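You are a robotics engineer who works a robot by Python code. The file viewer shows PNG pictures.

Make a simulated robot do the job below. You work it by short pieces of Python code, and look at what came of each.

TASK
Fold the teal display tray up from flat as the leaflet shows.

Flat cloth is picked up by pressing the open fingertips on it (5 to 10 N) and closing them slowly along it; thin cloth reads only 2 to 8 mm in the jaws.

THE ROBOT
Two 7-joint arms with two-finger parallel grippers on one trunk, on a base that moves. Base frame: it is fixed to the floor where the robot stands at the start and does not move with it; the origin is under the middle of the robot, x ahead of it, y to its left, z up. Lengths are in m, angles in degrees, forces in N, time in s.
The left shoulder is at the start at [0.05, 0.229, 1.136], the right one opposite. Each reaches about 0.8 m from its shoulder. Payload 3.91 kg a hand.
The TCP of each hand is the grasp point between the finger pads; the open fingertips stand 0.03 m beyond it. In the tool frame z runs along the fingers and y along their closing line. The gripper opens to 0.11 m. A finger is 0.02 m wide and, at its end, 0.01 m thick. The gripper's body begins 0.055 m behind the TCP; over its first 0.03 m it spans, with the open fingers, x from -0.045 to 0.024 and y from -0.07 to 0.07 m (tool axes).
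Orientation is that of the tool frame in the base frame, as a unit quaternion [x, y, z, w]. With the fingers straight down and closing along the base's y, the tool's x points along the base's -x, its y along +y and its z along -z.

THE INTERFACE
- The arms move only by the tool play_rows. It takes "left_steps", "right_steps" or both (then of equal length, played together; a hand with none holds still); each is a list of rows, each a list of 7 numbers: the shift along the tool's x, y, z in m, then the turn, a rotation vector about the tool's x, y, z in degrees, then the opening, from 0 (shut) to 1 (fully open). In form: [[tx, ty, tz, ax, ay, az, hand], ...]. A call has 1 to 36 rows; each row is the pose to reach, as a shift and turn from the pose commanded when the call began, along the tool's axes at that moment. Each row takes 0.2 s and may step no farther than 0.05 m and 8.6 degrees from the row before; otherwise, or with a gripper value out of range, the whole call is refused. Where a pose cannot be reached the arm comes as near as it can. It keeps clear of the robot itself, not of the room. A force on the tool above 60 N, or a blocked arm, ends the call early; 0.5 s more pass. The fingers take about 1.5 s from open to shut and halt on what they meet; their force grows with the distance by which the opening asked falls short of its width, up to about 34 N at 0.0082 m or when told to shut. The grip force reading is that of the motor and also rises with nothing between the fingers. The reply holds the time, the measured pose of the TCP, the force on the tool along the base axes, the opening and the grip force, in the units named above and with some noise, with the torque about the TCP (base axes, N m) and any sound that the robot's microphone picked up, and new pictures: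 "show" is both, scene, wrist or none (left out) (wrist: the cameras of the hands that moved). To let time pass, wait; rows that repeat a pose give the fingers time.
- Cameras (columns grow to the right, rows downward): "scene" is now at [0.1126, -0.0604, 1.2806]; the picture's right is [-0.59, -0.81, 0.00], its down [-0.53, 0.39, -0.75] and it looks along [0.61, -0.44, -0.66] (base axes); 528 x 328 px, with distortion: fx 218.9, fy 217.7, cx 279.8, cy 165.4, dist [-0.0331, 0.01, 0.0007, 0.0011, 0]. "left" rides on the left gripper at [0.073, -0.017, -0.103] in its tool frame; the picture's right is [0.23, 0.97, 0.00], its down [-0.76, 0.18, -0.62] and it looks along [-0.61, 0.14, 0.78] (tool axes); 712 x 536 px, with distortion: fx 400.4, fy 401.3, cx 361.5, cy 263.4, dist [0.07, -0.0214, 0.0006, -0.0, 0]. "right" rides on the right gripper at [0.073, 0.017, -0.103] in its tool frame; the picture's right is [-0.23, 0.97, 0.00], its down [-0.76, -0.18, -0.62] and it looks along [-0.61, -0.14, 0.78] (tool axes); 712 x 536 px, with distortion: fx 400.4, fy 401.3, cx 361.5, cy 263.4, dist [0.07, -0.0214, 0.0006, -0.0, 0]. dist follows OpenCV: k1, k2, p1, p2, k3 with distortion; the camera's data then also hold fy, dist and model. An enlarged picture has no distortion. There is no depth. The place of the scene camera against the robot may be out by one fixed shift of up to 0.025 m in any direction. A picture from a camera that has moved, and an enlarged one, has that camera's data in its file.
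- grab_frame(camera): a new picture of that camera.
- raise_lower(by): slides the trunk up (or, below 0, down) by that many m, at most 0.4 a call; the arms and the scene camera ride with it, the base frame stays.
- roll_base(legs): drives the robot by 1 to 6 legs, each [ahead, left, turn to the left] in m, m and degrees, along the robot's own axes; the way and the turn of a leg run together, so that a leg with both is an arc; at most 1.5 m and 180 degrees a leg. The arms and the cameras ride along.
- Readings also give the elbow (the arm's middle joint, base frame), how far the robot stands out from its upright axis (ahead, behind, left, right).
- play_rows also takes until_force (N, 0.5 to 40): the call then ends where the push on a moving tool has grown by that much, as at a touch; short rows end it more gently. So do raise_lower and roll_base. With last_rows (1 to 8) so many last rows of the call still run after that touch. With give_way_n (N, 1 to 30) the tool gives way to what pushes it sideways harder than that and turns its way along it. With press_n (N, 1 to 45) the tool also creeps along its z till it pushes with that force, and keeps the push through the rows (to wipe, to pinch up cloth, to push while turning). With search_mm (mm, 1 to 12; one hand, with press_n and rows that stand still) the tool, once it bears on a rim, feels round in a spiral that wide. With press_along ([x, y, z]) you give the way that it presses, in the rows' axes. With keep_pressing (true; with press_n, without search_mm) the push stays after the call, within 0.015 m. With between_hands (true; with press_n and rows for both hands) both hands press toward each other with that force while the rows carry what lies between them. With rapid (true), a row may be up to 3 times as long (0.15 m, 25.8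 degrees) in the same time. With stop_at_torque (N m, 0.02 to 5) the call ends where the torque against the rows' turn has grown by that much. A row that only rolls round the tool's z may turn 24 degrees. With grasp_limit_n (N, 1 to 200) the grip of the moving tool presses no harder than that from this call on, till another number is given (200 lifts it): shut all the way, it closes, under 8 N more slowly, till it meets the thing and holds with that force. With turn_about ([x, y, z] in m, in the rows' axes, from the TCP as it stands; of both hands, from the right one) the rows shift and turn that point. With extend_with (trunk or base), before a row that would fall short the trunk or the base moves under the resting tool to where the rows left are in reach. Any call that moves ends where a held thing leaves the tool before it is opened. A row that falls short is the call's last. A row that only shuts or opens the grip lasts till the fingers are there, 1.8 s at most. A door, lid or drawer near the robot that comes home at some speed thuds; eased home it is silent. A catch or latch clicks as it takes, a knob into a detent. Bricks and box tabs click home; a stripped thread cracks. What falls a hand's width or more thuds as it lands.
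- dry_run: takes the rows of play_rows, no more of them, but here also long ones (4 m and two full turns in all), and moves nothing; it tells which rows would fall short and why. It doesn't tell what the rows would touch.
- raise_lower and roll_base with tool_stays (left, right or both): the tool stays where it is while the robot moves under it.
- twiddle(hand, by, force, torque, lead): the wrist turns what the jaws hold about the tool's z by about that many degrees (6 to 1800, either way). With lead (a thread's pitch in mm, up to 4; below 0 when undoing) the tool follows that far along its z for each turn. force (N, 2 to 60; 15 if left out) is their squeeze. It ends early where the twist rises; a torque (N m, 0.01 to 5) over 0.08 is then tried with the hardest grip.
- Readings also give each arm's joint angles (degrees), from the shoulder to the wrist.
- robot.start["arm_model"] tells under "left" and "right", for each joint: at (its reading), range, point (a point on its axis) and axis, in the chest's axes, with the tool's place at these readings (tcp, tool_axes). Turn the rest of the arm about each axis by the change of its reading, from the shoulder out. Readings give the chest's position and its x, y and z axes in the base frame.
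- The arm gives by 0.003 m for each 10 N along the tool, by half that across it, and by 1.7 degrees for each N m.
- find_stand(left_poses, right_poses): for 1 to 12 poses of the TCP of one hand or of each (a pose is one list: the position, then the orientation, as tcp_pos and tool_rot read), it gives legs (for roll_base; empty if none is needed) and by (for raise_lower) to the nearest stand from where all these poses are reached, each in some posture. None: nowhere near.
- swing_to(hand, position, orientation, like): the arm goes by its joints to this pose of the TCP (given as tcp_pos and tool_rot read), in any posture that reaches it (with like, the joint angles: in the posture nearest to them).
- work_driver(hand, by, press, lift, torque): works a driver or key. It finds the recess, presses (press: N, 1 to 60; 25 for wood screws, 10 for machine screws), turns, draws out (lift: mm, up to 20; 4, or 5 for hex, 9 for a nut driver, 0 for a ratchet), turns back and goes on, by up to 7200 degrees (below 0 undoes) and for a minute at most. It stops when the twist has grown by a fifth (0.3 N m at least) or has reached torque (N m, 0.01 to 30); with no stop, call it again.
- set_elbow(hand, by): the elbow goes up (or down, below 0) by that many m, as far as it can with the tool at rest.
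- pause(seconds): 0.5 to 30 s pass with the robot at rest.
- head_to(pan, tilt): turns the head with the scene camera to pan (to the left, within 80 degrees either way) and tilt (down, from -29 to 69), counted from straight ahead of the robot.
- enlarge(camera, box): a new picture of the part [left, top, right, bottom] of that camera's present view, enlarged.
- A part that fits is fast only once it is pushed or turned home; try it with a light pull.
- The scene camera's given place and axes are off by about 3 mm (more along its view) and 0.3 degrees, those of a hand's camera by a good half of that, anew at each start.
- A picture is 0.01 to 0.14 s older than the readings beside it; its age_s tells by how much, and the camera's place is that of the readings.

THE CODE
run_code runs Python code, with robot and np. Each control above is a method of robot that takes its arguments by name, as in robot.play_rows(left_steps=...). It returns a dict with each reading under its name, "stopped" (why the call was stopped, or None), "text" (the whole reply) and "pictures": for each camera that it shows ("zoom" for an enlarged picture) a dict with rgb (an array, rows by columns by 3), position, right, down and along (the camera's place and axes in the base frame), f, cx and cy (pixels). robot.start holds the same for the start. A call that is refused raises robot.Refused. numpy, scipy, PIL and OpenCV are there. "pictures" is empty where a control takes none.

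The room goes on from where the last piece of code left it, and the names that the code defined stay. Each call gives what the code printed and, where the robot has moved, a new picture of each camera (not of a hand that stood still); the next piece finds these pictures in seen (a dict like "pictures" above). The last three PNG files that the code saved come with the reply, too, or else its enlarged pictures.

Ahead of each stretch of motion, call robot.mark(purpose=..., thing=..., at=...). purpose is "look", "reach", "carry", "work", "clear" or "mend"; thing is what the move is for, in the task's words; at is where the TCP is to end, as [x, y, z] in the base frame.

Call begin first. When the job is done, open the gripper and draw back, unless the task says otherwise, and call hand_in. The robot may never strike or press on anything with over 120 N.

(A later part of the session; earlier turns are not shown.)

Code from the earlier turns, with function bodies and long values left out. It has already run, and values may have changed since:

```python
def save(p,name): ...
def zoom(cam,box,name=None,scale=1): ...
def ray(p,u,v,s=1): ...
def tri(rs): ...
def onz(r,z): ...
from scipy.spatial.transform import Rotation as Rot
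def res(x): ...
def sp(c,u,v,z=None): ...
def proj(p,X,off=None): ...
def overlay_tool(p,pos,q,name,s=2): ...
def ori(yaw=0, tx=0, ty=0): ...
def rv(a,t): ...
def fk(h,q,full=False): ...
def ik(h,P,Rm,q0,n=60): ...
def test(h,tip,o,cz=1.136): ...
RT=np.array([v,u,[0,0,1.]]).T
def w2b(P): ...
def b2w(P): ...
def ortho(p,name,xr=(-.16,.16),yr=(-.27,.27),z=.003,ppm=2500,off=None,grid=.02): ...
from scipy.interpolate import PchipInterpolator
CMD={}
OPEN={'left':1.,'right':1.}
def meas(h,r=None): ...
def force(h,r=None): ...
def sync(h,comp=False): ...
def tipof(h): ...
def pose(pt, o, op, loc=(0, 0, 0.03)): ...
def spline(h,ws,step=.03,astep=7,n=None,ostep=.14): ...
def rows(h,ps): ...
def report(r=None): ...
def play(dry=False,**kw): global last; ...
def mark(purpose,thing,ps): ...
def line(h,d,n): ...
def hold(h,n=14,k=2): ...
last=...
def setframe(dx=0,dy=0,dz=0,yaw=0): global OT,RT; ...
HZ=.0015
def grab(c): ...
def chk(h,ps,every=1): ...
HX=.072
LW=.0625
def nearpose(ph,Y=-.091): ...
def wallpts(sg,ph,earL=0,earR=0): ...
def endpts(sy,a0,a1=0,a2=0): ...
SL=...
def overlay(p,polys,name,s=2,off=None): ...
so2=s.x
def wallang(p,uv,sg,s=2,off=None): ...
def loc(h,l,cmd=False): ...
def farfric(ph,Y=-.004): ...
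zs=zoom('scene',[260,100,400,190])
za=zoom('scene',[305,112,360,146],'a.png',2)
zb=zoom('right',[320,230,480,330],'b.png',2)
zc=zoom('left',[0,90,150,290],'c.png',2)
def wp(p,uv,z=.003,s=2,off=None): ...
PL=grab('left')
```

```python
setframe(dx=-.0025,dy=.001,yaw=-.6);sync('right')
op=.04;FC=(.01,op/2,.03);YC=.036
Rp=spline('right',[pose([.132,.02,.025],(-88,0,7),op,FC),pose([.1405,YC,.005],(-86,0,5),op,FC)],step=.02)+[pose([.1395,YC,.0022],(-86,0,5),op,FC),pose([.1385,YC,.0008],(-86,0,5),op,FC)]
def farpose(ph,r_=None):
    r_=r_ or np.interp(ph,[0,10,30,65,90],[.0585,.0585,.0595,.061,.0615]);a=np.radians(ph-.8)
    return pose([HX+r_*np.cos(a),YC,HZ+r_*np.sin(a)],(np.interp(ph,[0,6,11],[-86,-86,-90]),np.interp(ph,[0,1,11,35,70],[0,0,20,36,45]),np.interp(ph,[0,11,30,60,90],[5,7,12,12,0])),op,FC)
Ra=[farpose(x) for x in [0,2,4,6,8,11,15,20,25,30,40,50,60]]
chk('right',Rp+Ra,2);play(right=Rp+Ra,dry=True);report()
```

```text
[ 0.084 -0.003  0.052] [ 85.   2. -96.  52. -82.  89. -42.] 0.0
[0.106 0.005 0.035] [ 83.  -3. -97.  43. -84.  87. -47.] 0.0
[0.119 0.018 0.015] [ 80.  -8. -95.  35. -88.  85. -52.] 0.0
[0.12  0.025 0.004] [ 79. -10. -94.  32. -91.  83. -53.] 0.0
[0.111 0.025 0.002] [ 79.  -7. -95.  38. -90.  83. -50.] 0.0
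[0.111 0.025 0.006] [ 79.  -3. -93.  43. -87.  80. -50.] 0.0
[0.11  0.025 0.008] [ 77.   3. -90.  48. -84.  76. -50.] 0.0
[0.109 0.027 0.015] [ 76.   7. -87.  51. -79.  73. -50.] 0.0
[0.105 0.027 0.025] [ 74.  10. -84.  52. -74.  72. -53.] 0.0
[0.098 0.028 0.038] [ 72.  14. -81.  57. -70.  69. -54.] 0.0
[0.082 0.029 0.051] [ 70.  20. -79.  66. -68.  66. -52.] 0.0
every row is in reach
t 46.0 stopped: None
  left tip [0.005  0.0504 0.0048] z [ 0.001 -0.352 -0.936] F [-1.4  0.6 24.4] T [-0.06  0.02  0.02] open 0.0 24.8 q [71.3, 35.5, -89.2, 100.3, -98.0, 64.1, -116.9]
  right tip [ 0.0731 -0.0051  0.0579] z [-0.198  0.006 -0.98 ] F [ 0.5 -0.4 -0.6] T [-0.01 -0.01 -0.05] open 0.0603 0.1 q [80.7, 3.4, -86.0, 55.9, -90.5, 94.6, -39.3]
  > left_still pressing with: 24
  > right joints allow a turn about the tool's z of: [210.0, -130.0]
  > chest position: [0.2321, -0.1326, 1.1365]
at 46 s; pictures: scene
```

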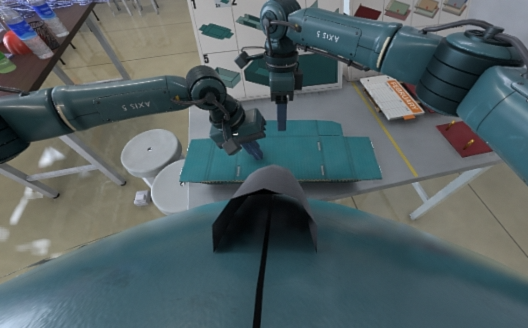

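```python
mark('mend','far long wall of the teal display tray',Rp);play(right=Rp[:-2]);print(loc('right',FC),loc('right',FC,1))
play(right=Rp[-2:]+[pose([.138,YC,.0003],(-86,0,5),op,FC)]*2,show='wrist');print(loc('right',FC),loc('right',FC,1))
zoom('right',[350,120,470,260],'a.png');
```

```text
t 47.6 stopped: None
  left tip [0.005  0.0504 0.0048] z [ 0.001 -0.352 -0.936] F [-1.1  0.4 24.6] T [-0.02  0.07 -0.03] open 0.0 24.4 q [71.3, 35.5, -89.2, 100.3, -98.0, 64.1, -116.9]
  right tip [0.1225 0.0231 0.0067] z [-0.09  -0.004 -0.996] F [-0.7 -0.3  0.3] T [0. 0. 0.] open 0.0404 0.1 q [77.9, -11.3, -89.3, 29.0, -95.5, 85.4, -54.6]
  > left_still pressing with: 24
  > right joints allow a turn about the tool's z of: [220.0, -110.0]
  > chest position: [0.2321, -0.1326, 1.1365]
[0.1417 0.0345 0.0049] [0.1405 0.036  0.005 ]
t 48.5 stopped: None
  left tip [0.005  0.0503 0.0048] z [ 0.001 -0.352 -0.936] F [-2.4  1.1 24.8] T [-0.04  0.05 -0.04] open 0.0 24.7 q [71.3, 35.5, -89.2, 100.3, -98.1, 64.1, -116.9]
  right tip [0.1194 0.0247 0.0035] z [-0.09  -0.007 -0.996] F [-1.  -0.3 -0.2] T [ 0.01  0.02 -0.03] open 0.0404 0.0 q [77.5, -10.6, -89.5, 30.7, -95.6, 85.1, -53.6]
  > left_still pressing with: 24
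  > right joints allow a turn about the tool's z of: [220.0, -120.0]
  > chest position: [0.232, -0.1326, 1.1365]
[0.1385 0.036  0.0017] [0.138  0.036  0.0003]
at 49 s; pictures: scene, right, a.png
```

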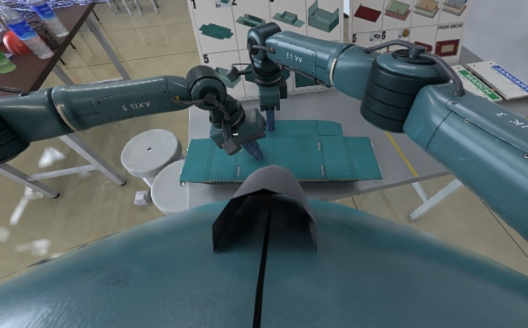

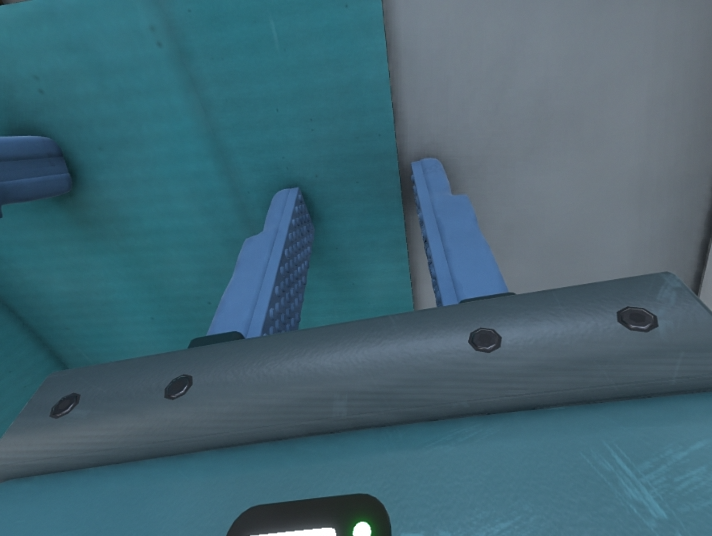

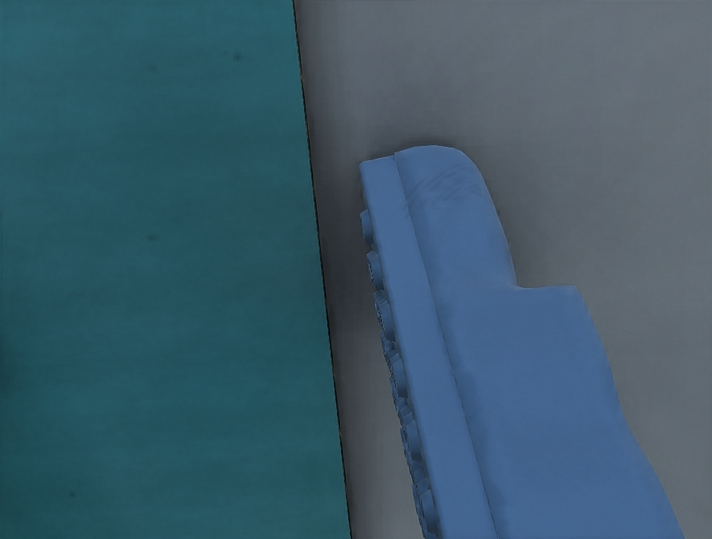

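```python
Rp=[pose([x,YC,z],(-86,0,5),op,FC) for x,z in [(.1375,-.0012),(.1365,-.002),(.135,-.0024),(.1338,-.0025),(.1326,-.0025),(.1315,-.0025),(.1305,-.0025),(.1305,-.0025),(.1305,-.0025)]]
mark('work','fold up the far long wall',Rp);play(right=Rp,until_force=14,show='wrist');print(loc('right',FC),loc('right',FC,1))
zoom('right',[350,120,470,260],'a.png');
```

```text
t 50.5 stopped: None
  left tip [0.005  0.0503 0.0048] z [ 0.001 -0.352 -0.936] F [-2.   1.6 25.1] T [-0.05  0.06  0.  ] open 0.0 24.5 q [71.3, 35.5, -89.2, 100.3, -98.0, 64.1, -116.9]
  right tip [0.1147 0.0244 0.0031] z [-0.07  -0.004 -0.998] F [7.8 0.1 4.5] T [ 0.02 -0.38 -0.05] open 0.0416 4.2 q [77.4, -7.7, -89.9, 37.3, -96.4, 84.3, -49.7]
  > left_mean force: [-1.42, 1.88, 24.96]
  > left_still pressing with: 24
  > right_mean force: [7.52, -4.07, 4.44]
  > right joints allow a turn about the tool's z of: [220.0, -120.0]
  > chest position: [0.2322, -0.1327, 1.1365]
[0.134  0.0357 0.0017] [ 0.1305  0.036  -0.0025]
at 51 s; pictures: scene, right, a.png
```

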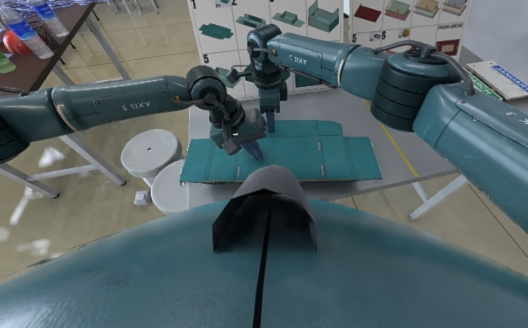

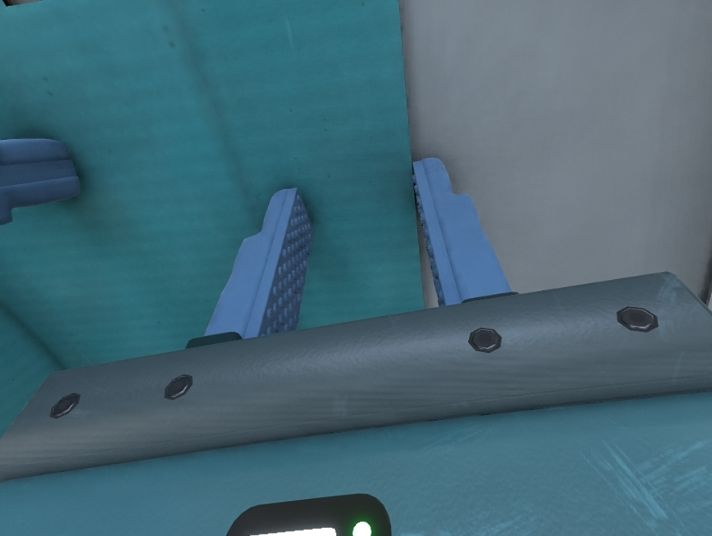

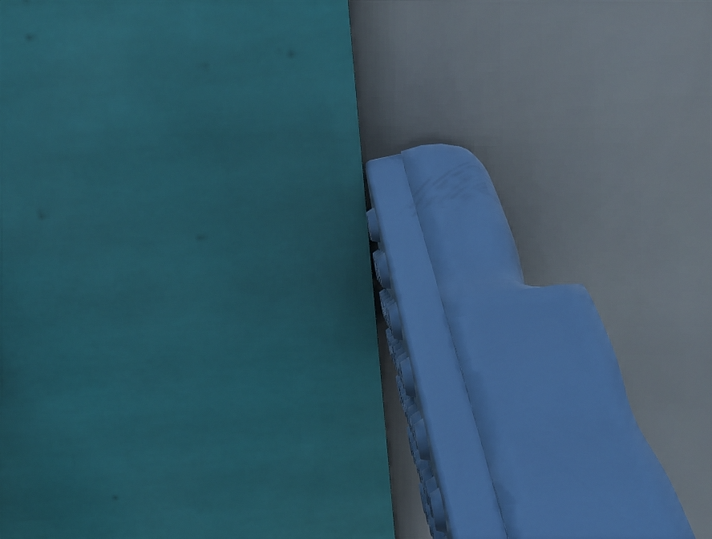

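```python
def report(r=None):
    r=r or last
    print('t',r['time_s'],'stopped:',r['stopped'])
    for h in ('left','right'):
        p,R=meas(h,r);mf=r.get(h+'_mean force')
        print(' ',h,'tip',p+R[:,2]*.03,'z',R[:,2].round(3),'F',force(h,r).round(1),'' if mf is None else ('mean',(np.array(mf)@RT).round(1)),'T',(np.array(r[h+'_wrist_torque'])@RT).round(2),'open',r[h+'_opening'],r[h+'_grasp_force'],'q',np.round(r[h+'_joint angles']))
    known=('time_s','left_tcp','left_tool','left_contact','left_wrist','left_open','left_grasp','left_joint','left_elbow','right_tcp','right_tool','right_contact','right_wrist','right_open','right_grasp','right_joint','right_elbow','trunk tr','robot x','stands','chest','head','left_mean','right_mean','left joints','right joints','stopped in')
    for l in r['text'].split('\n'):
        if not l.startswith(known): print('  >',l)
def farpose(ph,r_=None):
    r_=r_ or np.interp(ph,[0,10,30,65,90],[.0578,.058,.0595,.061,.0615]);a=np.radians(ph-.8)
    return pose([HX+r_*np.cos(a),YC,HZ+r_*np.sin(a)],(np.interp(ph,[0,7,13],[-86,-86,-90]),np.interp(ph,[0,2,13,35,70],[0,0,20,36,45]),np.interp(ph,[0,11,30,60,90],[5,7,12,12,0])),op,FC)
Ra=[farpose(x) for x in [-1,2,4,6,8,10,12,13,13,13]]
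mark('work','fold up the far long wall',[farpose(90)]);play(right=Ra,show='both');print(loc('right',FC),loc('right',FC,1))
zoom('right',[350,120,470,260],'a.png');zoom('scene',[230,95,350,160],'b.png',2);
```

```text
t 52.6 stopped: None
  left tip [0.0032 0.0503 0.0038] z [ 0.    -0.352 -0.936] F [-1.8  0.7 24.6] ('mean', array([-2.1,  0.5, 24.6])) T [-0.05  0.08 -0.04] open 0.0 24.5 q [  71.   36.  -89.  100.  -98.   64. -117.]
  right tip [0.1078 0.0264 0.0142] z [-0.128  0.336 -0.933] F [-0.2 -0.3 -0.4] ('mean', array([-0.8,  0.1,  0.2])) T [-0.04 -0.01 -0.02] open 0.0403 0.1 q [ 73.   5. -80.  50. -88.  78. -49.]
  > left_still pressing with: 24
[0.128  0.0359 0.0149] [0.1289 0.036  0.0138]
at 53 s; pictures: scene, right, a.png, b.png
```

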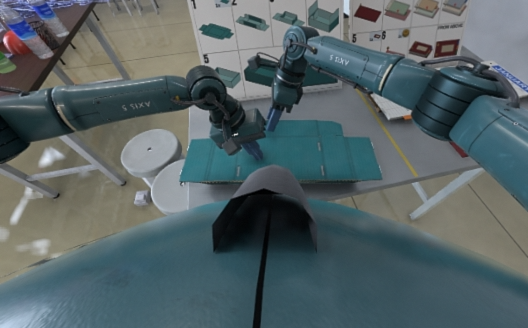

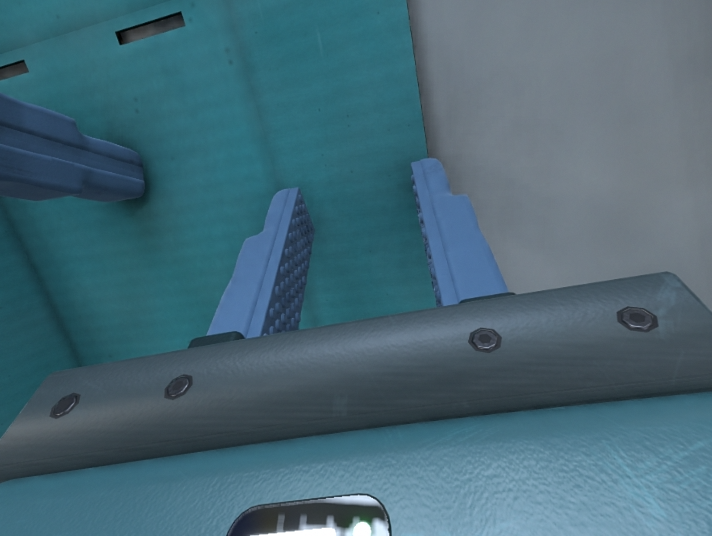

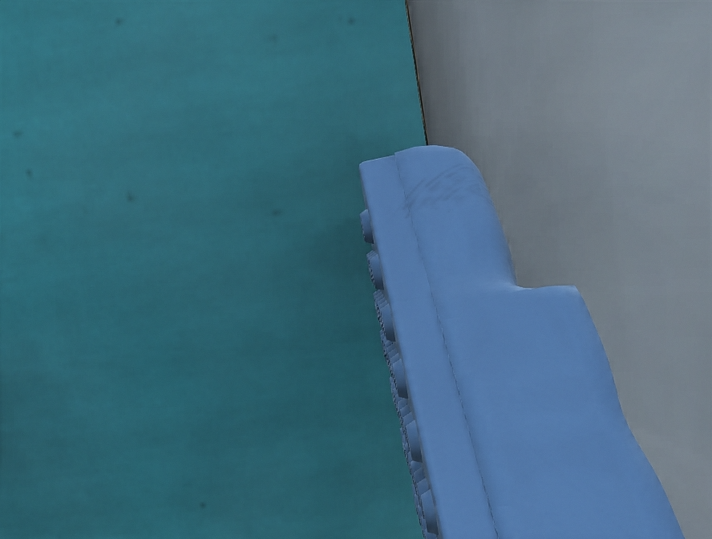

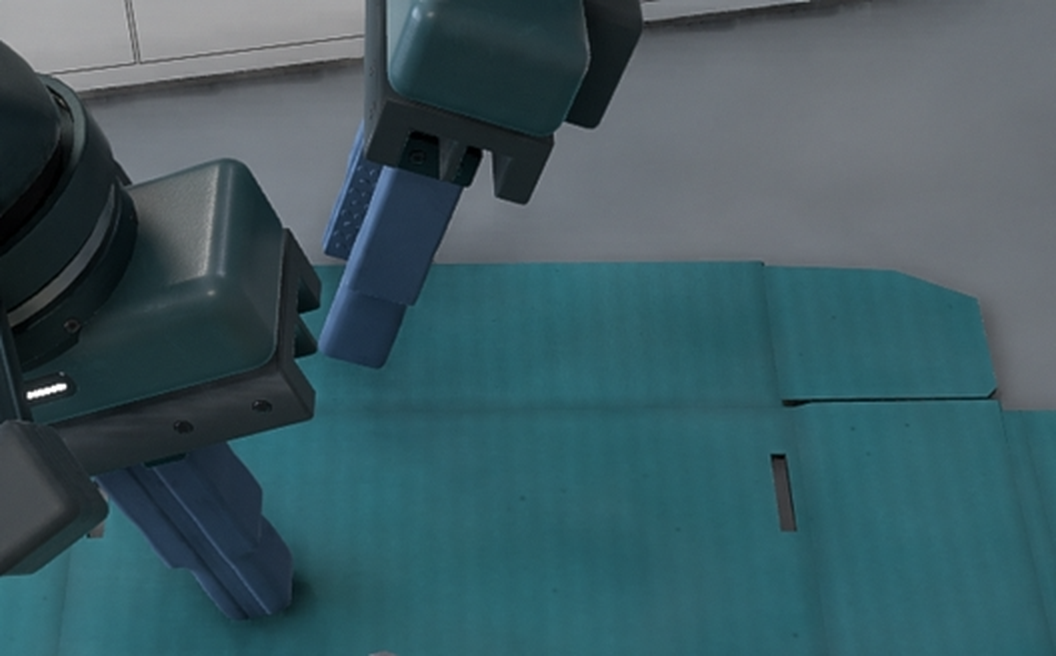

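```python
sync('left',True);sync('right')
n=16
Rp=spline('right',[pose([.09,-.05,.06],(-90,15,0),.045),pose([.03,-.20,.10],(-90,8,0),.05),pose([-.08,-.27,.10],(-90,5,-5),.05)],n=n)
Lp=spline('left',[pose([0,.05,.04],(15,-17,0),.005),pose([-.045,.005,.08],(90,0,-12),.035)],n=n)
play(left=Lp,right=Rp,dry=True)
mark('mend','turn the teal display tray so that its flat long wall overhangs the table edge',Lp)
play(left=Lp,right=Rp)
last=robot.roll_base(legs=[[-.06,0,0]]);report();sync('left');sync('right')
```

```text
every row is in reach
t 57.0 stopped: None
  left tip [-0.0436  0.0068  0.076 ] z [ 0.2   0.01 -0.98] F [0.3 0.3 0.7]  T [-0.   -0.01  0.01] open 0.0348 0.0 q [  78.   18.  -87.  112. -112.   95.    3.]
  right tip [-0.0804 -0.2694  0.101 ] z [ 0.085  0.089 -0.992] F [-0.5  0.4 -0.2]  T [0.01 0.03 0.01] open 0.0492 0.0 q [ 76.  74. -79. 129. -95.  84. -37.]
t 58.2 stopped: None
  left tip [-0.1028  0.0069  0.0756] z [ 0.2   0.01 -0.98] F [-0.7  0.6 -1.3]  T [-0.02 -0.01 -0.03] open 0.0348 0.0 q [  78.   18.  -87.  112. -112.   95.    3.]
  right tip [-0.1403 -0.2678  0.0991] z [ 0.086  0.091 -0.992] F [-0.1  0.5 -0.1]  T [-0.01  0.01 -0.01] open 0.0492 0.1 q [ 76.  74. -79. 129. -95.  84. -37.]
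at 58 s; pictures: scene, right, left
```

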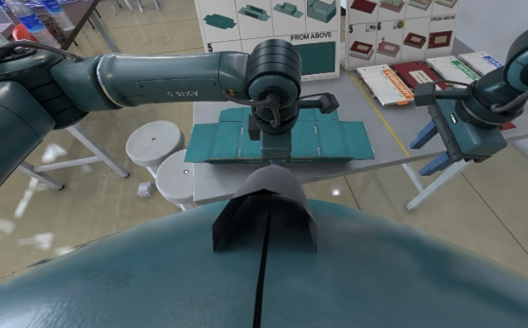

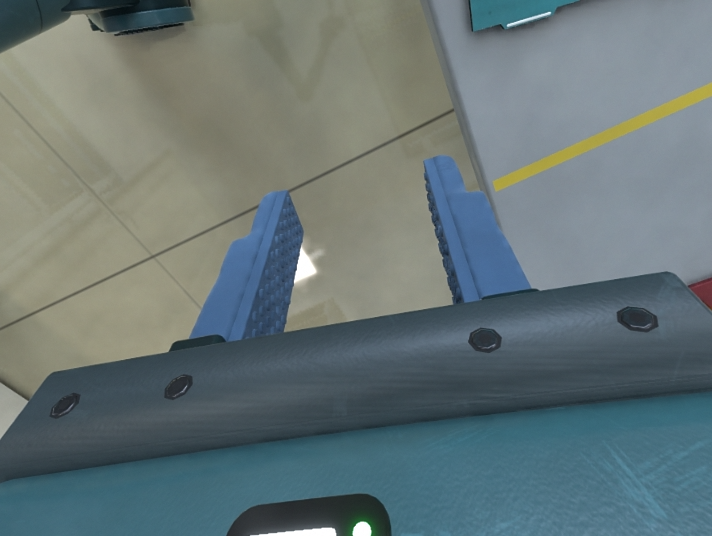

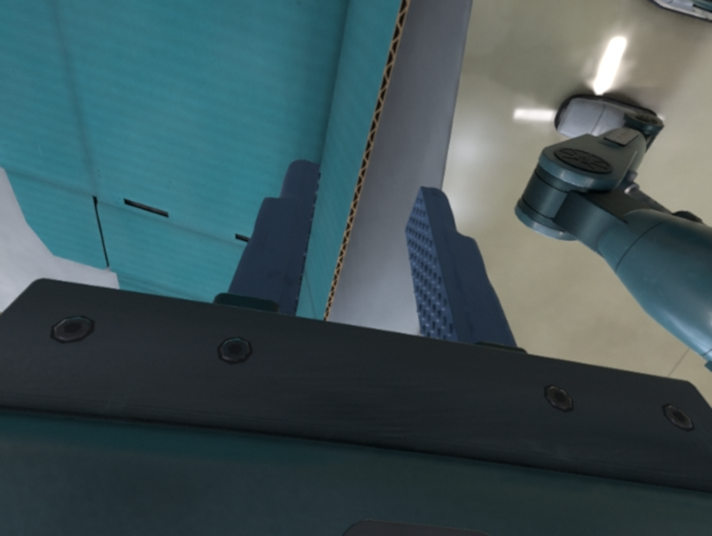

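```python
overlay(seen['left'],SL+wallpts(-1,65)+wallpts(1,0),'a.png')
print(wallang(seen['left'],(372,140),-1,1),wallang(seen['left'],(328,312),-1,1),wallang(seen['left'],(404,5),-1,1))
for uv in [(125,199),(168,211),(97,196)]: print(wp(seen['left'],uv,s=1))
for uv in [(470,5),(443,180)]: print('edge',wp(seen['left'],uv,0,s=1))
for uv in [(428,5),(480,190)]: print('edge',wp(seen['right'],uv,0,s=1))
def pinchpose(ph,psi,c,opn,rr=.03):
    a=np.radians(ph);Rz_=Rot.from_euler('z',psi,degrees=True).as_matrix()
    return pose(np.array([c[0],c[1],0])+Rz_@[-HX-rr*np.cos(a),0,HZ+rr*np.sin(a)],Rz_@ori(90,0,ph-90),opn)
Lp=spline('left',[pinchpose(68,0,(0,0),.03,.055),pinchpose(68,0,(0,0),.016)],step=.015)
Lg=[pinchpose(68,0,(0,0),0)]
N=30;x=np.arange(1,N+1)/N;x=x-.35*np.sin(2*np.pi*x)/(2*np.pi);PS=174
cx=PchipInterpolator([0,70,125,PS],[0,-.04,-.04,-.025]);cy=PchipInterpolator([0,PS],[0,.01])
Lt=[pinchpose(np.interp(s_,[0,.6],[68,90]),PS*s_,(cx(PS*s_),cy(PS*s_)),0) for s_ in x]
chk('left',Lp+Lt,3);play(left=Lp[-1:]+Lt,dry=True)
```

```text
61.88660033490715 62.03572408980908 62.49964620187351
[0.051  0.1034 0.003 ]
[0.0219 0.1022 0.003 ]
[0.0705 0.1081 0.003 ]
edge [-0.1227 -0.0507  0.    ]
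edge [-0.1396  0.0261  0.    ]
edge [-0.0889 -0.2189  0.    ]
edge [-0.0697 -0.3249  0.    ]
[-0.1    0.004  0.069] [  93.   16. -103.  112. -107.   80.   10.] 0.0
[-0.09   0.     0.044] [  92.   14. -109.  113. -118.   78.   17.] 0.0
[-0.086 -0.005  0.029] [  90.   12. -109.  110. -118.   78.   20.] 0.0
[-0.092 -0.022  0.03 ] [  91.    6. -109.  104. -111.   80.   30.] 0.0
[-0.094 -0.039  0.03 ] [  91.    1. -108.   96. -104.   82.   40.] 0.0
[-0.086 -0.057  0.031] [  89.   -2. -106.   87.  -97.   83.   51.] 0.0
[-0.064 -0.068  0.031] [  87.   -3. -103.   77.  -93.   83.   64.] 0.0
[-0.034 -0.067  0.031] [  85.   -1. -100.   71.  -91.   81.   79.] 0.0
[-0.007 -0.057  0.032] [ 85.   0. -99.  67. -91.  80.  96.] 0.0
[ 0.014 -0.041  0.032] [ 84.   1. -98.  63. -91.  80. 111.] 0.0
[ 0.031 -0.023  0.032] [ 84.   3. -98.  61. -91.  80. 124.] 0.0
[ 0.042 -0.007  0.032] [ 84.   4. -98.  60. -91.  80. 134.] 0.0
every row is in reach
at 58 s; pictures: scene, a.png
```

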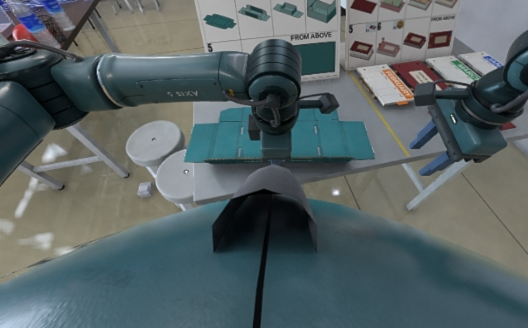

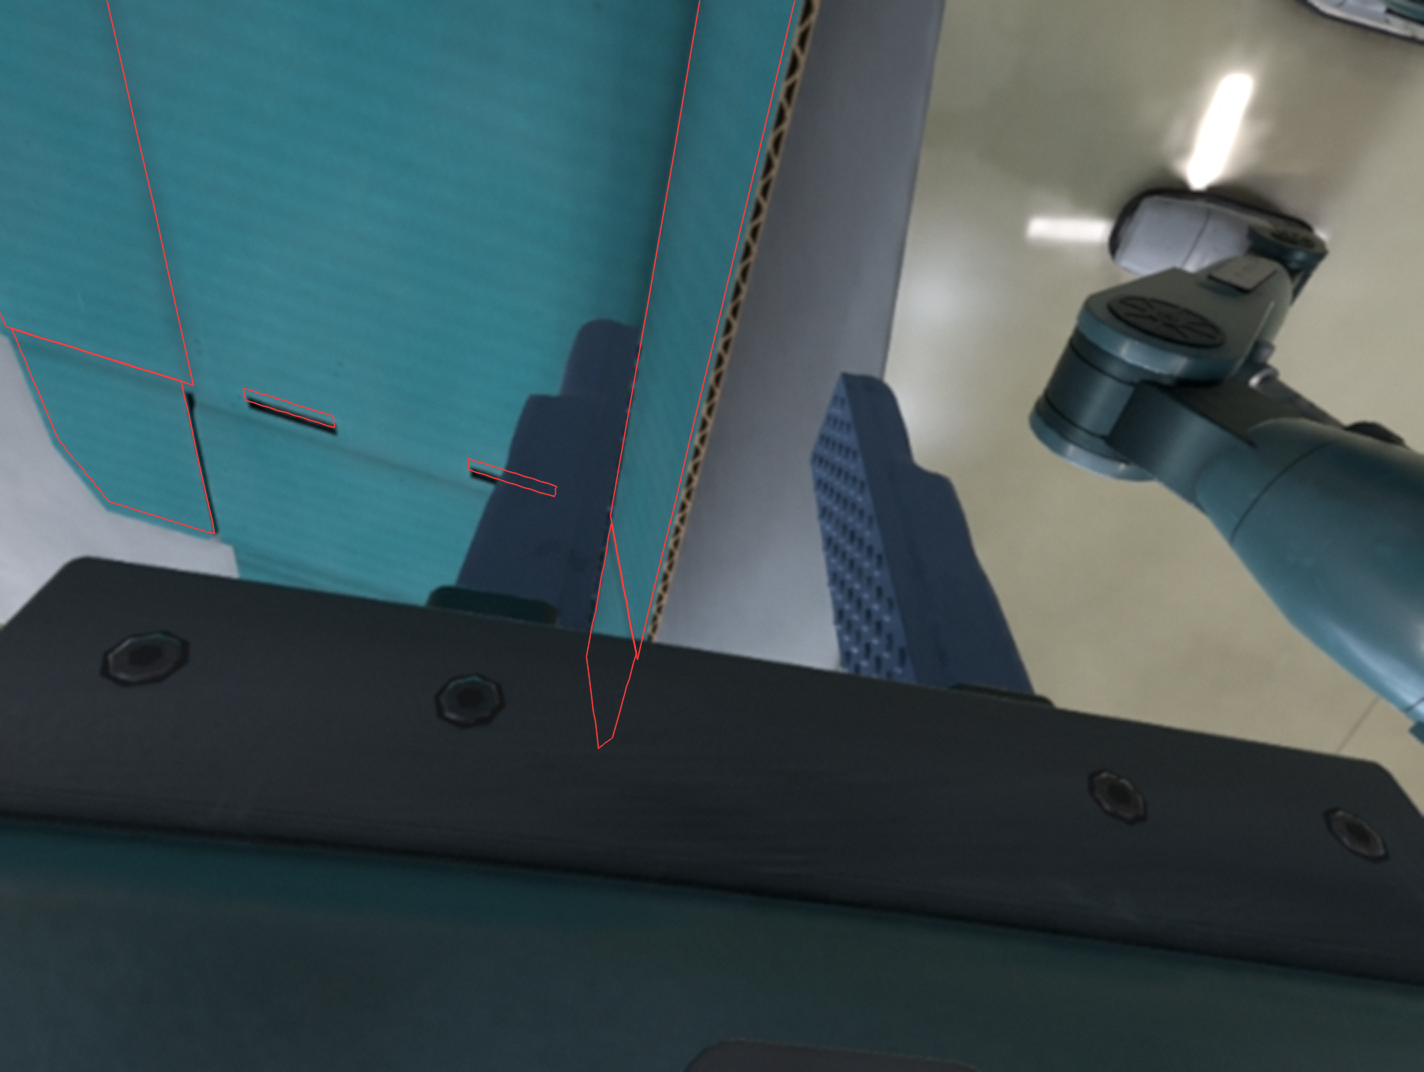

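```python
setframe(dx=-.0015,dy=.001)
Lp=spline('left',[pinchpose(66,0,(0,0),.03,.055),pinchpose(65,0,(0,0),.014)],step=.015)+[pinchpose(65,0,(0,0),0)]
mark('reach','raised long wall of the teal display tray',Lp);play(left=Lp,grasp_limit_n=18)
```

```text
t 60.5 stopped: None
  left tip [-0.0852  0.0026  0.0279] z [ 0.43  -0.003 -0.903] F [ 1.  -0.6  2.5]  T [-0.07 -0.11 -0.02] open 0.0022 30.4 q [  75.   17.  -97.  114. -133.   90.   10.]
  right tip [-0.139  -0.2688  0.099 ] z [ 0.085  0.089 -0.992] F [ 0.1 -0.1  0.1]  T [-0.01 -0.01 -0.02] open 0.0492 0.1 q [ 76.  74. -79. 129. -95.  84. -37.]
at 61 s; pictures: scene, left
```

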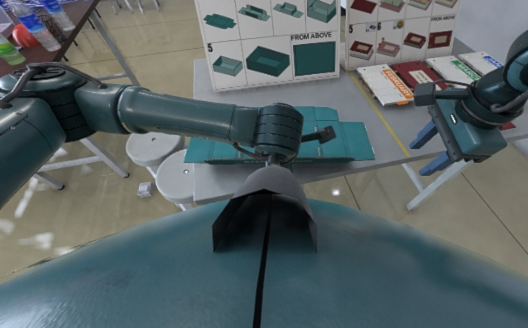

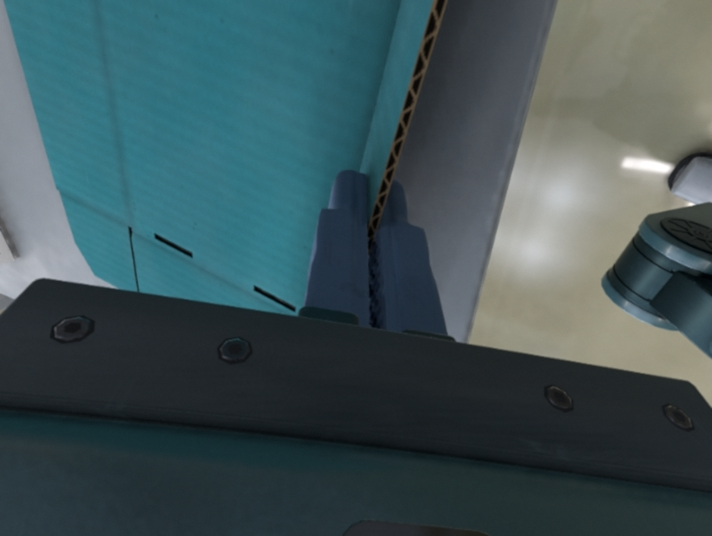

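```python
Lt=[pinchpose(np.interp(s_,[0,.6],[65,90]),PS*s_,(cx(PS*s_),cy(PS*s_)),0) for s_ in x]
Lt=[(p+[0,0,.002],R,o) for p,R,o in Lt]
mark('carry','turn the teal display tray so that its flat long wall overhangs the table edge',Lt);play(left=Lt,show='both')
```

```text
t 67.0 stopped: None
  left tip [0.0427 0.0055 0.0349] z [-0.002  0.001 -1.   ] F [-0.5  0.7  0. ]  T [ 0.01  0.08 -0.05] open 0.0024 17.5 q [  69.    4.  -69.   62. -117.   96.  137.]
  right tip [-0.1389 -0.2688  0.0989] z [ 0.085  0.089 -0.992] F [ 0.6 -0.4  0.1]  T [-0.   -0.   -0.04] open 0.0492 0.1 q [ 76.  74. -79. 129. -95.  84. -37.]
at 67 s; pictures: scene, left
```

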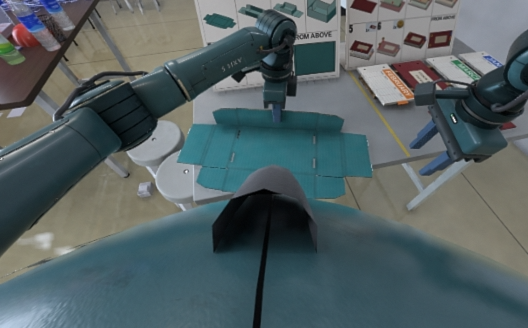

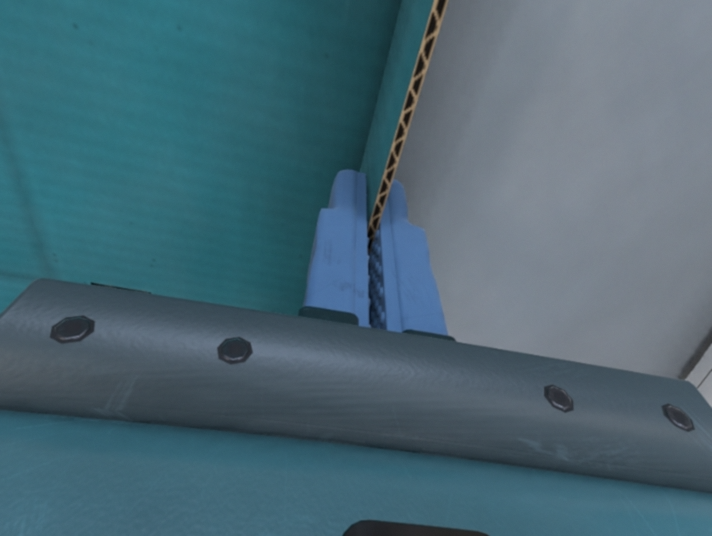

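```python
TE=w2b([[-.1212,-.0517,0],[-.0682,-.3259,0]])
p,R=meas('left');yw=np.degrees(np.arctan2(R[1,1],R[0,1]));print(yw)
t=tipof('left');c=t[:2]-HX*R[:2,1];print(c)
setframe(dx=c[0],dy=c[1]+.001,yaw=yw);sync('left');sync('right');print(b2w(TE))
t=tipof('left')
Lo=[pose([t[0],t[1],t[2]-.003],(270,0,0),0)]+[pose([t[0]+dx,t[1],t[2]-.003+dz],(270,0,0),o) for dx,dz,o in [(.004,0,.012),(.009,.001,.024),(.014,.006,.036),(.018,.018,.044),(.018,.032,.044),(.008,.043,.04)]]
keep=CMD['left'],OPEN['left'];CMD['left']=Lo[-1][:2];OPEN['left']=Lo[-1][2]
Lp=spline('left',[pose([.035,.015,.07],(270,-10,0),.02),pose([0,.035,.016],(270,-20,0),0)]);CMD['left'],OPEN['left']=keep
play(left=Lo+Lp,dry=True)
mark('reach','base of the teal display tray',Lp);play(left=Lo+Lp,grasp_limit_n=200,show='both')
overlay(last['pictures']['left'],SL+wallpts(1,63)+wallpts(-1,0),'a.png')
zs=zoom('scene',[170,90,390,220]);overlay(zs,SL+wallpts(1,63)+wallpts(-1,0)+endpts(1,0)+endpts(-1,0),'b.png',off=so2)
```

```text
-6.154608513131351
[-0.0289  0.0132]
[[-0.0847 -0.0755  0.    ]
 [-0.0026 -0.3424 -0.    ]]
every row is in reach
t 70.3 stopped: None
  left tip [0.0022 0.0323 0.0159] z [ 0.001 -0.346 -0.938] F [-0.1 -0.4  0.6]  T [ 0.04 -0.02 -0.01] open 0.0 24.9 q [  52.   25.  -57.   91. -111.   88.  138.]
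  right tip [-0.0791 -0.2933  0.0989] z [ 0.075  0.098 -0.992] F [-0.7 -1.3 -0.4]  T [-0.04  0.02  0.  ] open 0.0492 0.0 q [ 76.  74. -79. 129. -95.  84. -37.]
at 70 s; pictures: scene, left, a.png, b.png
```

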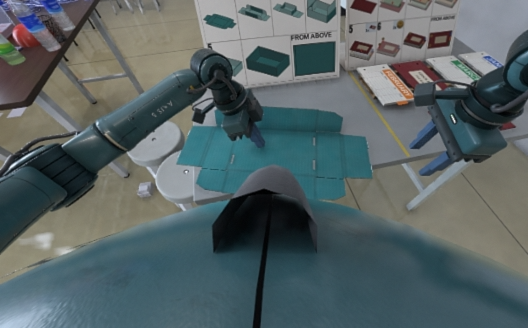

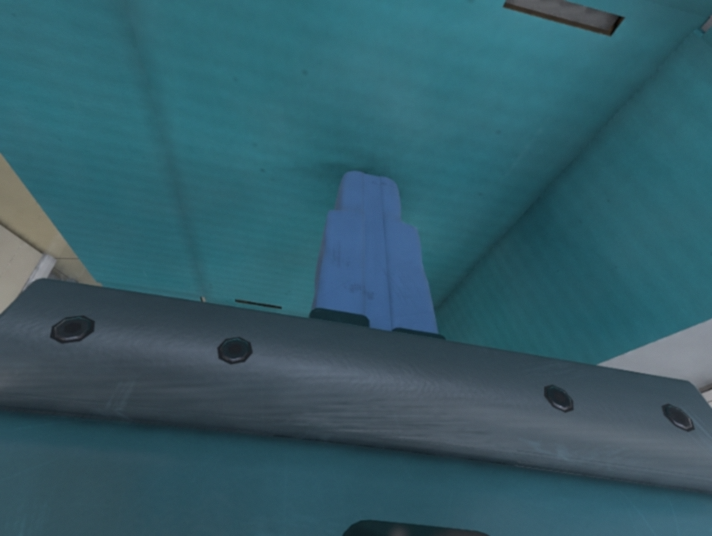

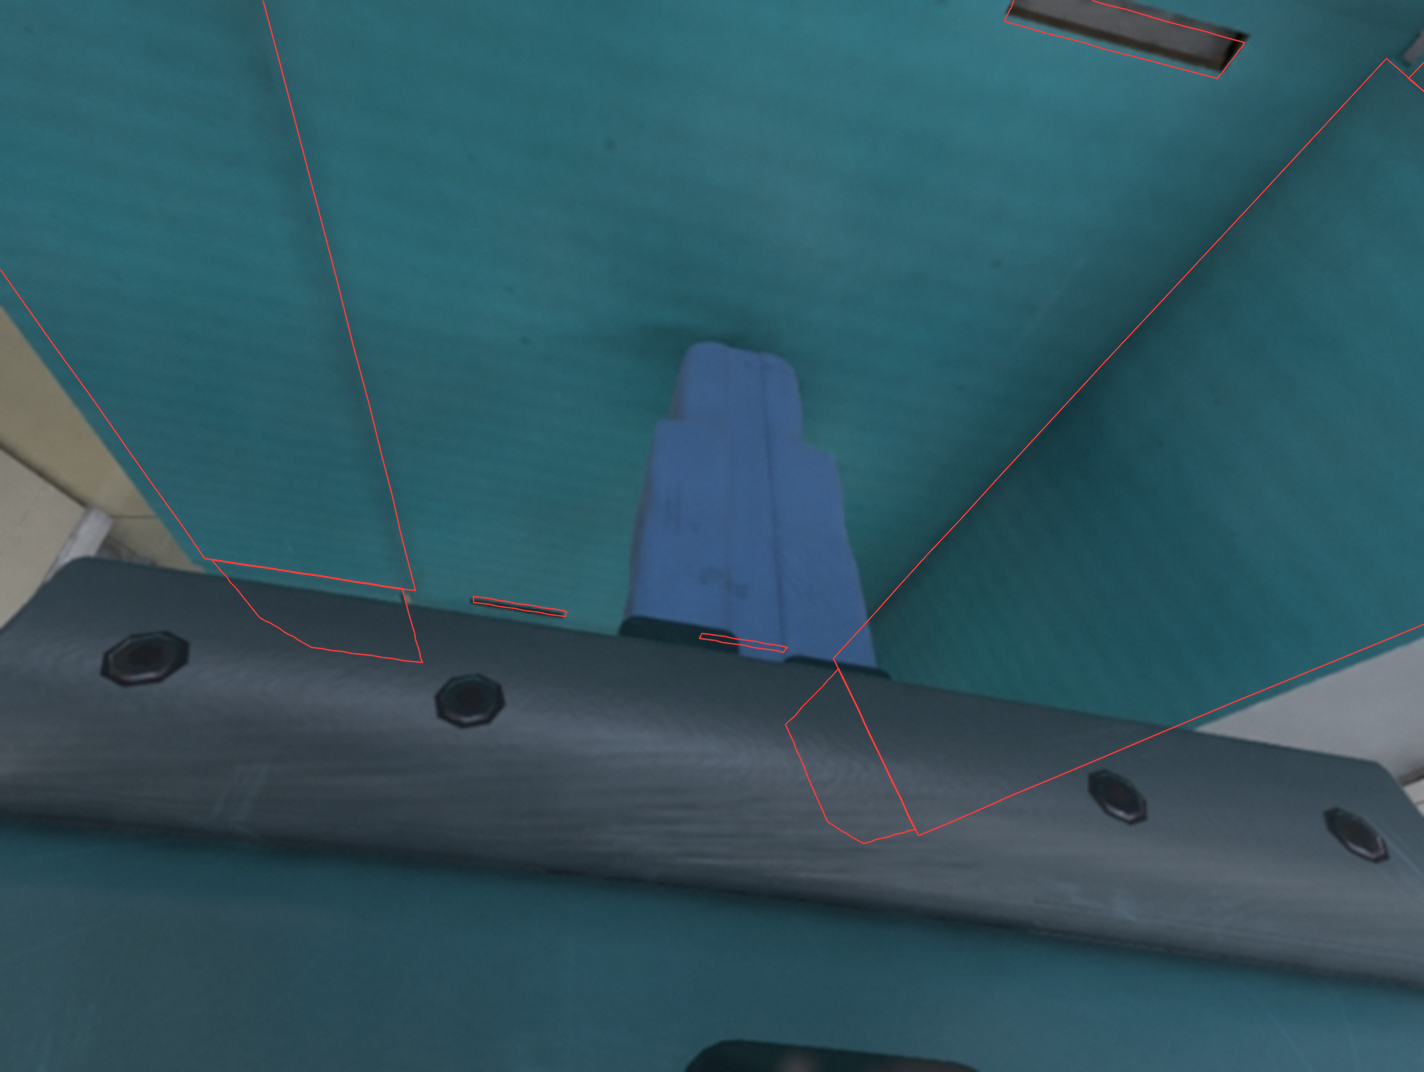

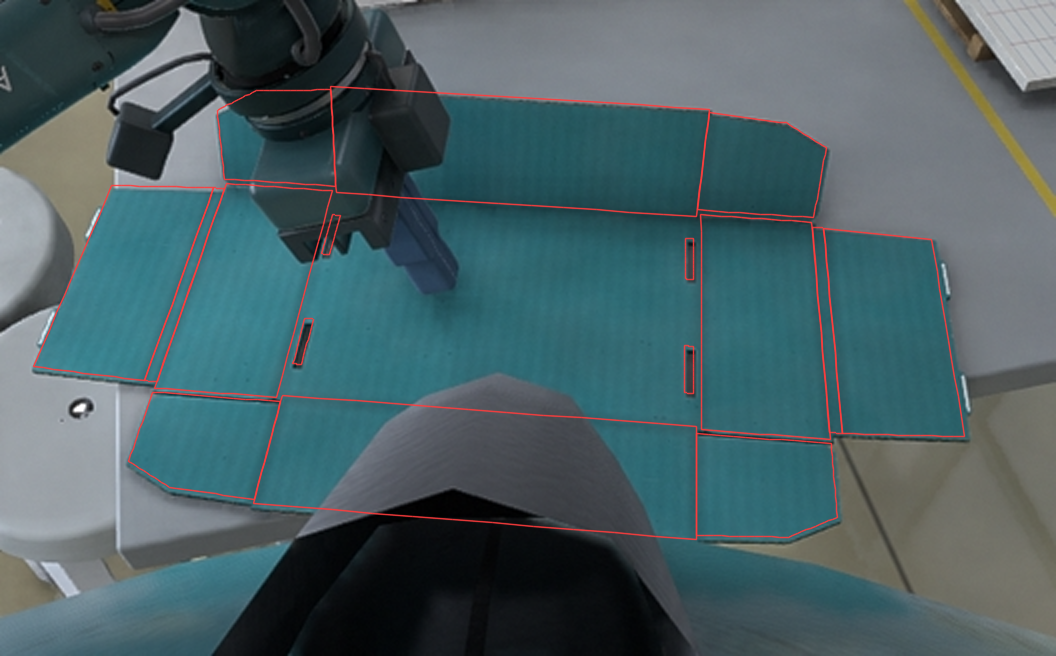

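```python
sync('left')
Ld=[pose([0,.033,z],(270,-20,0),0) for z in (.011,.007,.0045)]
mark('work','hold the teal display tray down',Ld);play(left=Ld,until_force=15);hold('left',22)
op=.035
def wallpose(sg,ph,Y=-.078,ty0=-38,e=.016):
    ty=np.interp(ph,[0,30,90],[ty0,ty0*.85,0]);a=np.radians(ph);t=np.radians(-ty)
    dr=np.array([-np.cos(a),np.sin(a)]);n=np.array([-np.sin(a),-np.cos(a)]);H=np.array([-HX,HZ])
    E=H+LW*dr+.0015*n+e*np.array([np.sin(t),-np.cos(t)]) if ph<90+ty else H+(LW-e)*dr+.0015*n
    return pose([-sg*E[0],Y,E[1]],(-90,15,-sg*ty),op,(-.01,sg*op/2,.03))
NC=(-.01,-op/2,.03);sync('right')
Rp=spline('right',[pose([-.14,-.17,.05],(-90,12,-26),op,NC),pose([-.143,-.09,.0],(-90,15,-38),op,NC),pose([-.131,-.078,-.012],(-90,15,-38),op,NC)])
Ra=[wallpose(-1,x) for x in np.arange(0,141,7)]
chk('right',Rp+Ra,4);play(right=Rp+Ra[::2],dry=True)
```

```text
t 71.3 stopped: None
  left tip [0.0004 0.0327 0.0066] z [ 0.007 -0.341 -0.94 ] F [-0.4  0.7  5.5]  T [ 0.08 -0.04 -0.01] open 0.0 25.0 q [  51.   26.  -57.   91. -112.   87.  138.]
  right tip [-0.0793 -0.2932  0.099 ] z [ 0.076  0.1   -0.992] F [0.2 0.3 0.6]  T [ 0.   -0.02 -0.05] open 0.0492 0.1 q [ 76.  74. -79. 129. -95.  84. -37.]
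t 72.0 stopped: None
  left tip [0.0002 0.0327 0.0063] z [ 0.008 -0.342 -0.94 ] F [-2.8  4.4 20.3] ('mean', array([-0.9,  2.4, 14. ])) T [0.12 0.11 0.02] open 0.0 24.9 q [  51.   26.  -58.   91. -112.   86.  137.]
  right tip [-0.0805 -0.2941  0.1002] z [ 0.076  0.1   -0.992] F [-0.4 -0.3  0.2] ('mean', array([ 0.2, -0.1,  0.1])) T [-0.02 -0.01  0.03] open 0.0492 0.1 q [ 76.  74. -79. 129. -95.  84. -37.]
  > left_still pressing with: 22
[-0.088 -0.278  0.097] [ 76.  73. -80. 132. -98.  81. -32.] 0.0
[-0.118 -0.198  0.074] [  70.   64.  -86.  144. -125.   78.   -5.] 0.0113
[-0.123 -0.175  0.065] [  68.   58.  -89.  144. -135.   80.    3.] 0.0212
[-0.126 -0.152  0.056] [  68.   52.  -95.  144. -145.   82.   10.] 0.0215
[-0.129 -0.129  0.045] [  68.   46. -101.  144. -153.   84.   16.] 0.0122
[-0.131 -0.109  0.033] [  70.   39. -108.  144. -159.   86.   22.] 0.0
[-0.13  -0.078  0.011] [  79.   26. -123.  138. -164.   86.   38.] 0.0051
[-0.119 -0.068  0.001] [  79.   24. -123.  135. -164.   83.   38.] 0.0034
[-0.112 -0.068  0.   ] [  78.   25. -122.  134. -164.   82.   36.] 0.0033
[-0.106 -0.068  0.028] [  77.   31. -110.  135. -154.   80.   26.] 0.0
[-0.087 -0.068  0.045] [  78.   36.  -98.  128. -128.   73.   11.] 0.0
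[-0.062 -0.068  0.051] [  80.   35.  -93.  114. -103.   70.   -6.] 0.0
[-0.038 -0.068  0.048] [ 80.  34. -92. 106. -97.  71. -12.] 0.0
[-0.02  -0.068  0.035] [ 78.  33. -92. 102. -97.  70. -16.] 0.0
right hand would fall short: row 5, 6, 7, 8, 9, 10, 11 (row 5: joint 4 at its end (1 is at the shoulder); short by 0.019 m and 3.0 degrees; another posture of the arm reaches the last pose; with extend_with the robot looks for a place from which the rows are in reach)
at 72 s; pictures: scene, left
```

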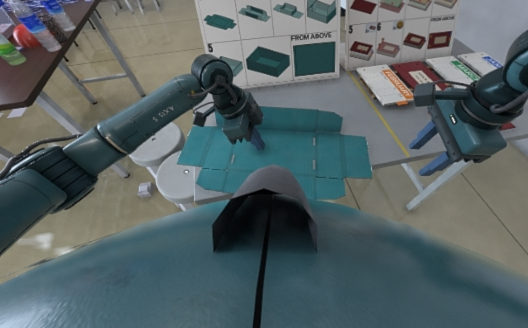

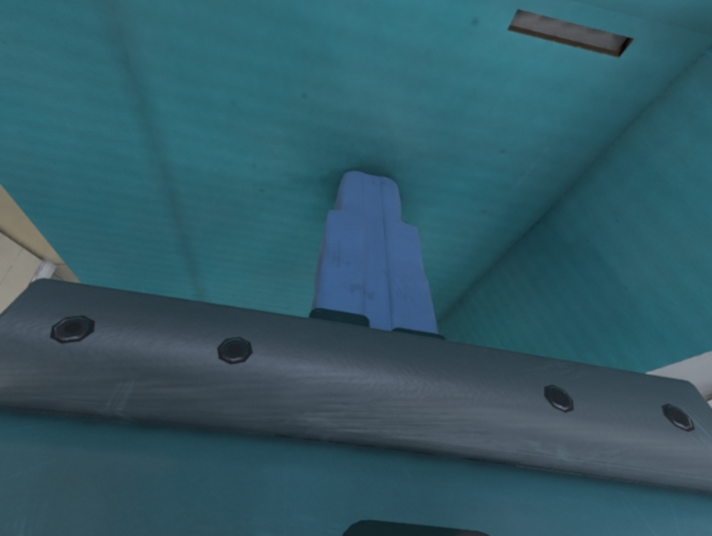

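```python
op=.045;NC=(-.01,-op/2,.03)
def wallpose(sg,ph,Y=-.078,ty0=-34,e=.016):
    ty=np.interp(ph,[0,30,90],[ty0,ty0*.88,0]);a=np.radians(ph);t=np.radians(-ty)
    dr=np.array([-np.cos(a),np.sin(a)]);n=np.array([-np.sin(a),-np.cos(a)]);H=np.array([-HX,HZ])
    E=H+LW*dr+.0015*n+e*np.array([np.sin(t),-np.cos(t)]) if ph<90+ty else H+(LW-e)*dr+.0015*n
    return pose([-sg*E[0],Y,E[1]],(-90,np.interp(ph,[20,90],[4,15]) if sg<0 else 15,-sg*ty),op,(-.01,sg*op/2,.03))
Rp=spline('right',[pose([-.14,-.16,.04],(-90,4,-19),op,NC),pose([-.143,-.09,.001],(-90,4,-33),op,NC),pose([-.132,-.078,-.013],(-90,4,-34),op,NC)])
Ra=[wallpose(-1,x) for x in np.arange(0,141,7)]
def ok(**kw):
    t=robot.dry_run(**{h+'_steps':rows(h,ps) for h,ps in kw.items()})['text'];print(t);return t.startswith('every')
if ok(right=Rp+Ra[::2]):
    mark('reach','second long wall of the teal display tray',Rp);play(right=Rp)
    mark('work','fold up the second long wall',[wallpose(-1,158)]);play(right=Ra,until_force=14,show='both')
    overlay(last['pictures']['right'],SL+wallpts(1,63)+wallpts(-1,140),'a.png',1)
```

```text
every row is in reach
t 75.3 stopped: None
  left tip [0.0003 0.0326 0.0063] z [ 0.006 -0.341 -0.94 ] F [-3.1  2.5 21.3]  T [ 0.07  0.08 -0.01] open 0.0 25.3 q [  51.   26.  -57.   91. -112.   87.  137.]
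  right tip [-0.1125 -0.0684  0.0016] z [ 0.559  0.067 -0.827] F [-0.3  0.8 -1.1]  T [0. 0. 0.] open 0.0461 0.0 q [  70.   22. -109.  129. -153.   96.   27.]
  > left_still pressing with: 22
t 81.8 stopped: None
  left tip [0.0024 0.0317 0.0066] z [ 0.016 -0.348 -0.937] F [ 1.2  0.6 21.2]  T [-0.   -0.06  0.  ] open 0.0 24.9 q [  51.   25.  -57.   91. -112.   86.  137.]
  right tip [-0.0146 -0.068   0.0376] z [-0.003  0.259 -0.966] F [-3.1  1.2  3.8]  T [ 0.03  0.24 -0.03] open 0.0445 2.2 q [ 75.  32. -87. 100. -98.  73. -18.]
  > left_still pressing with: 22
at 82 s; pictures: scene, right, a.png
```

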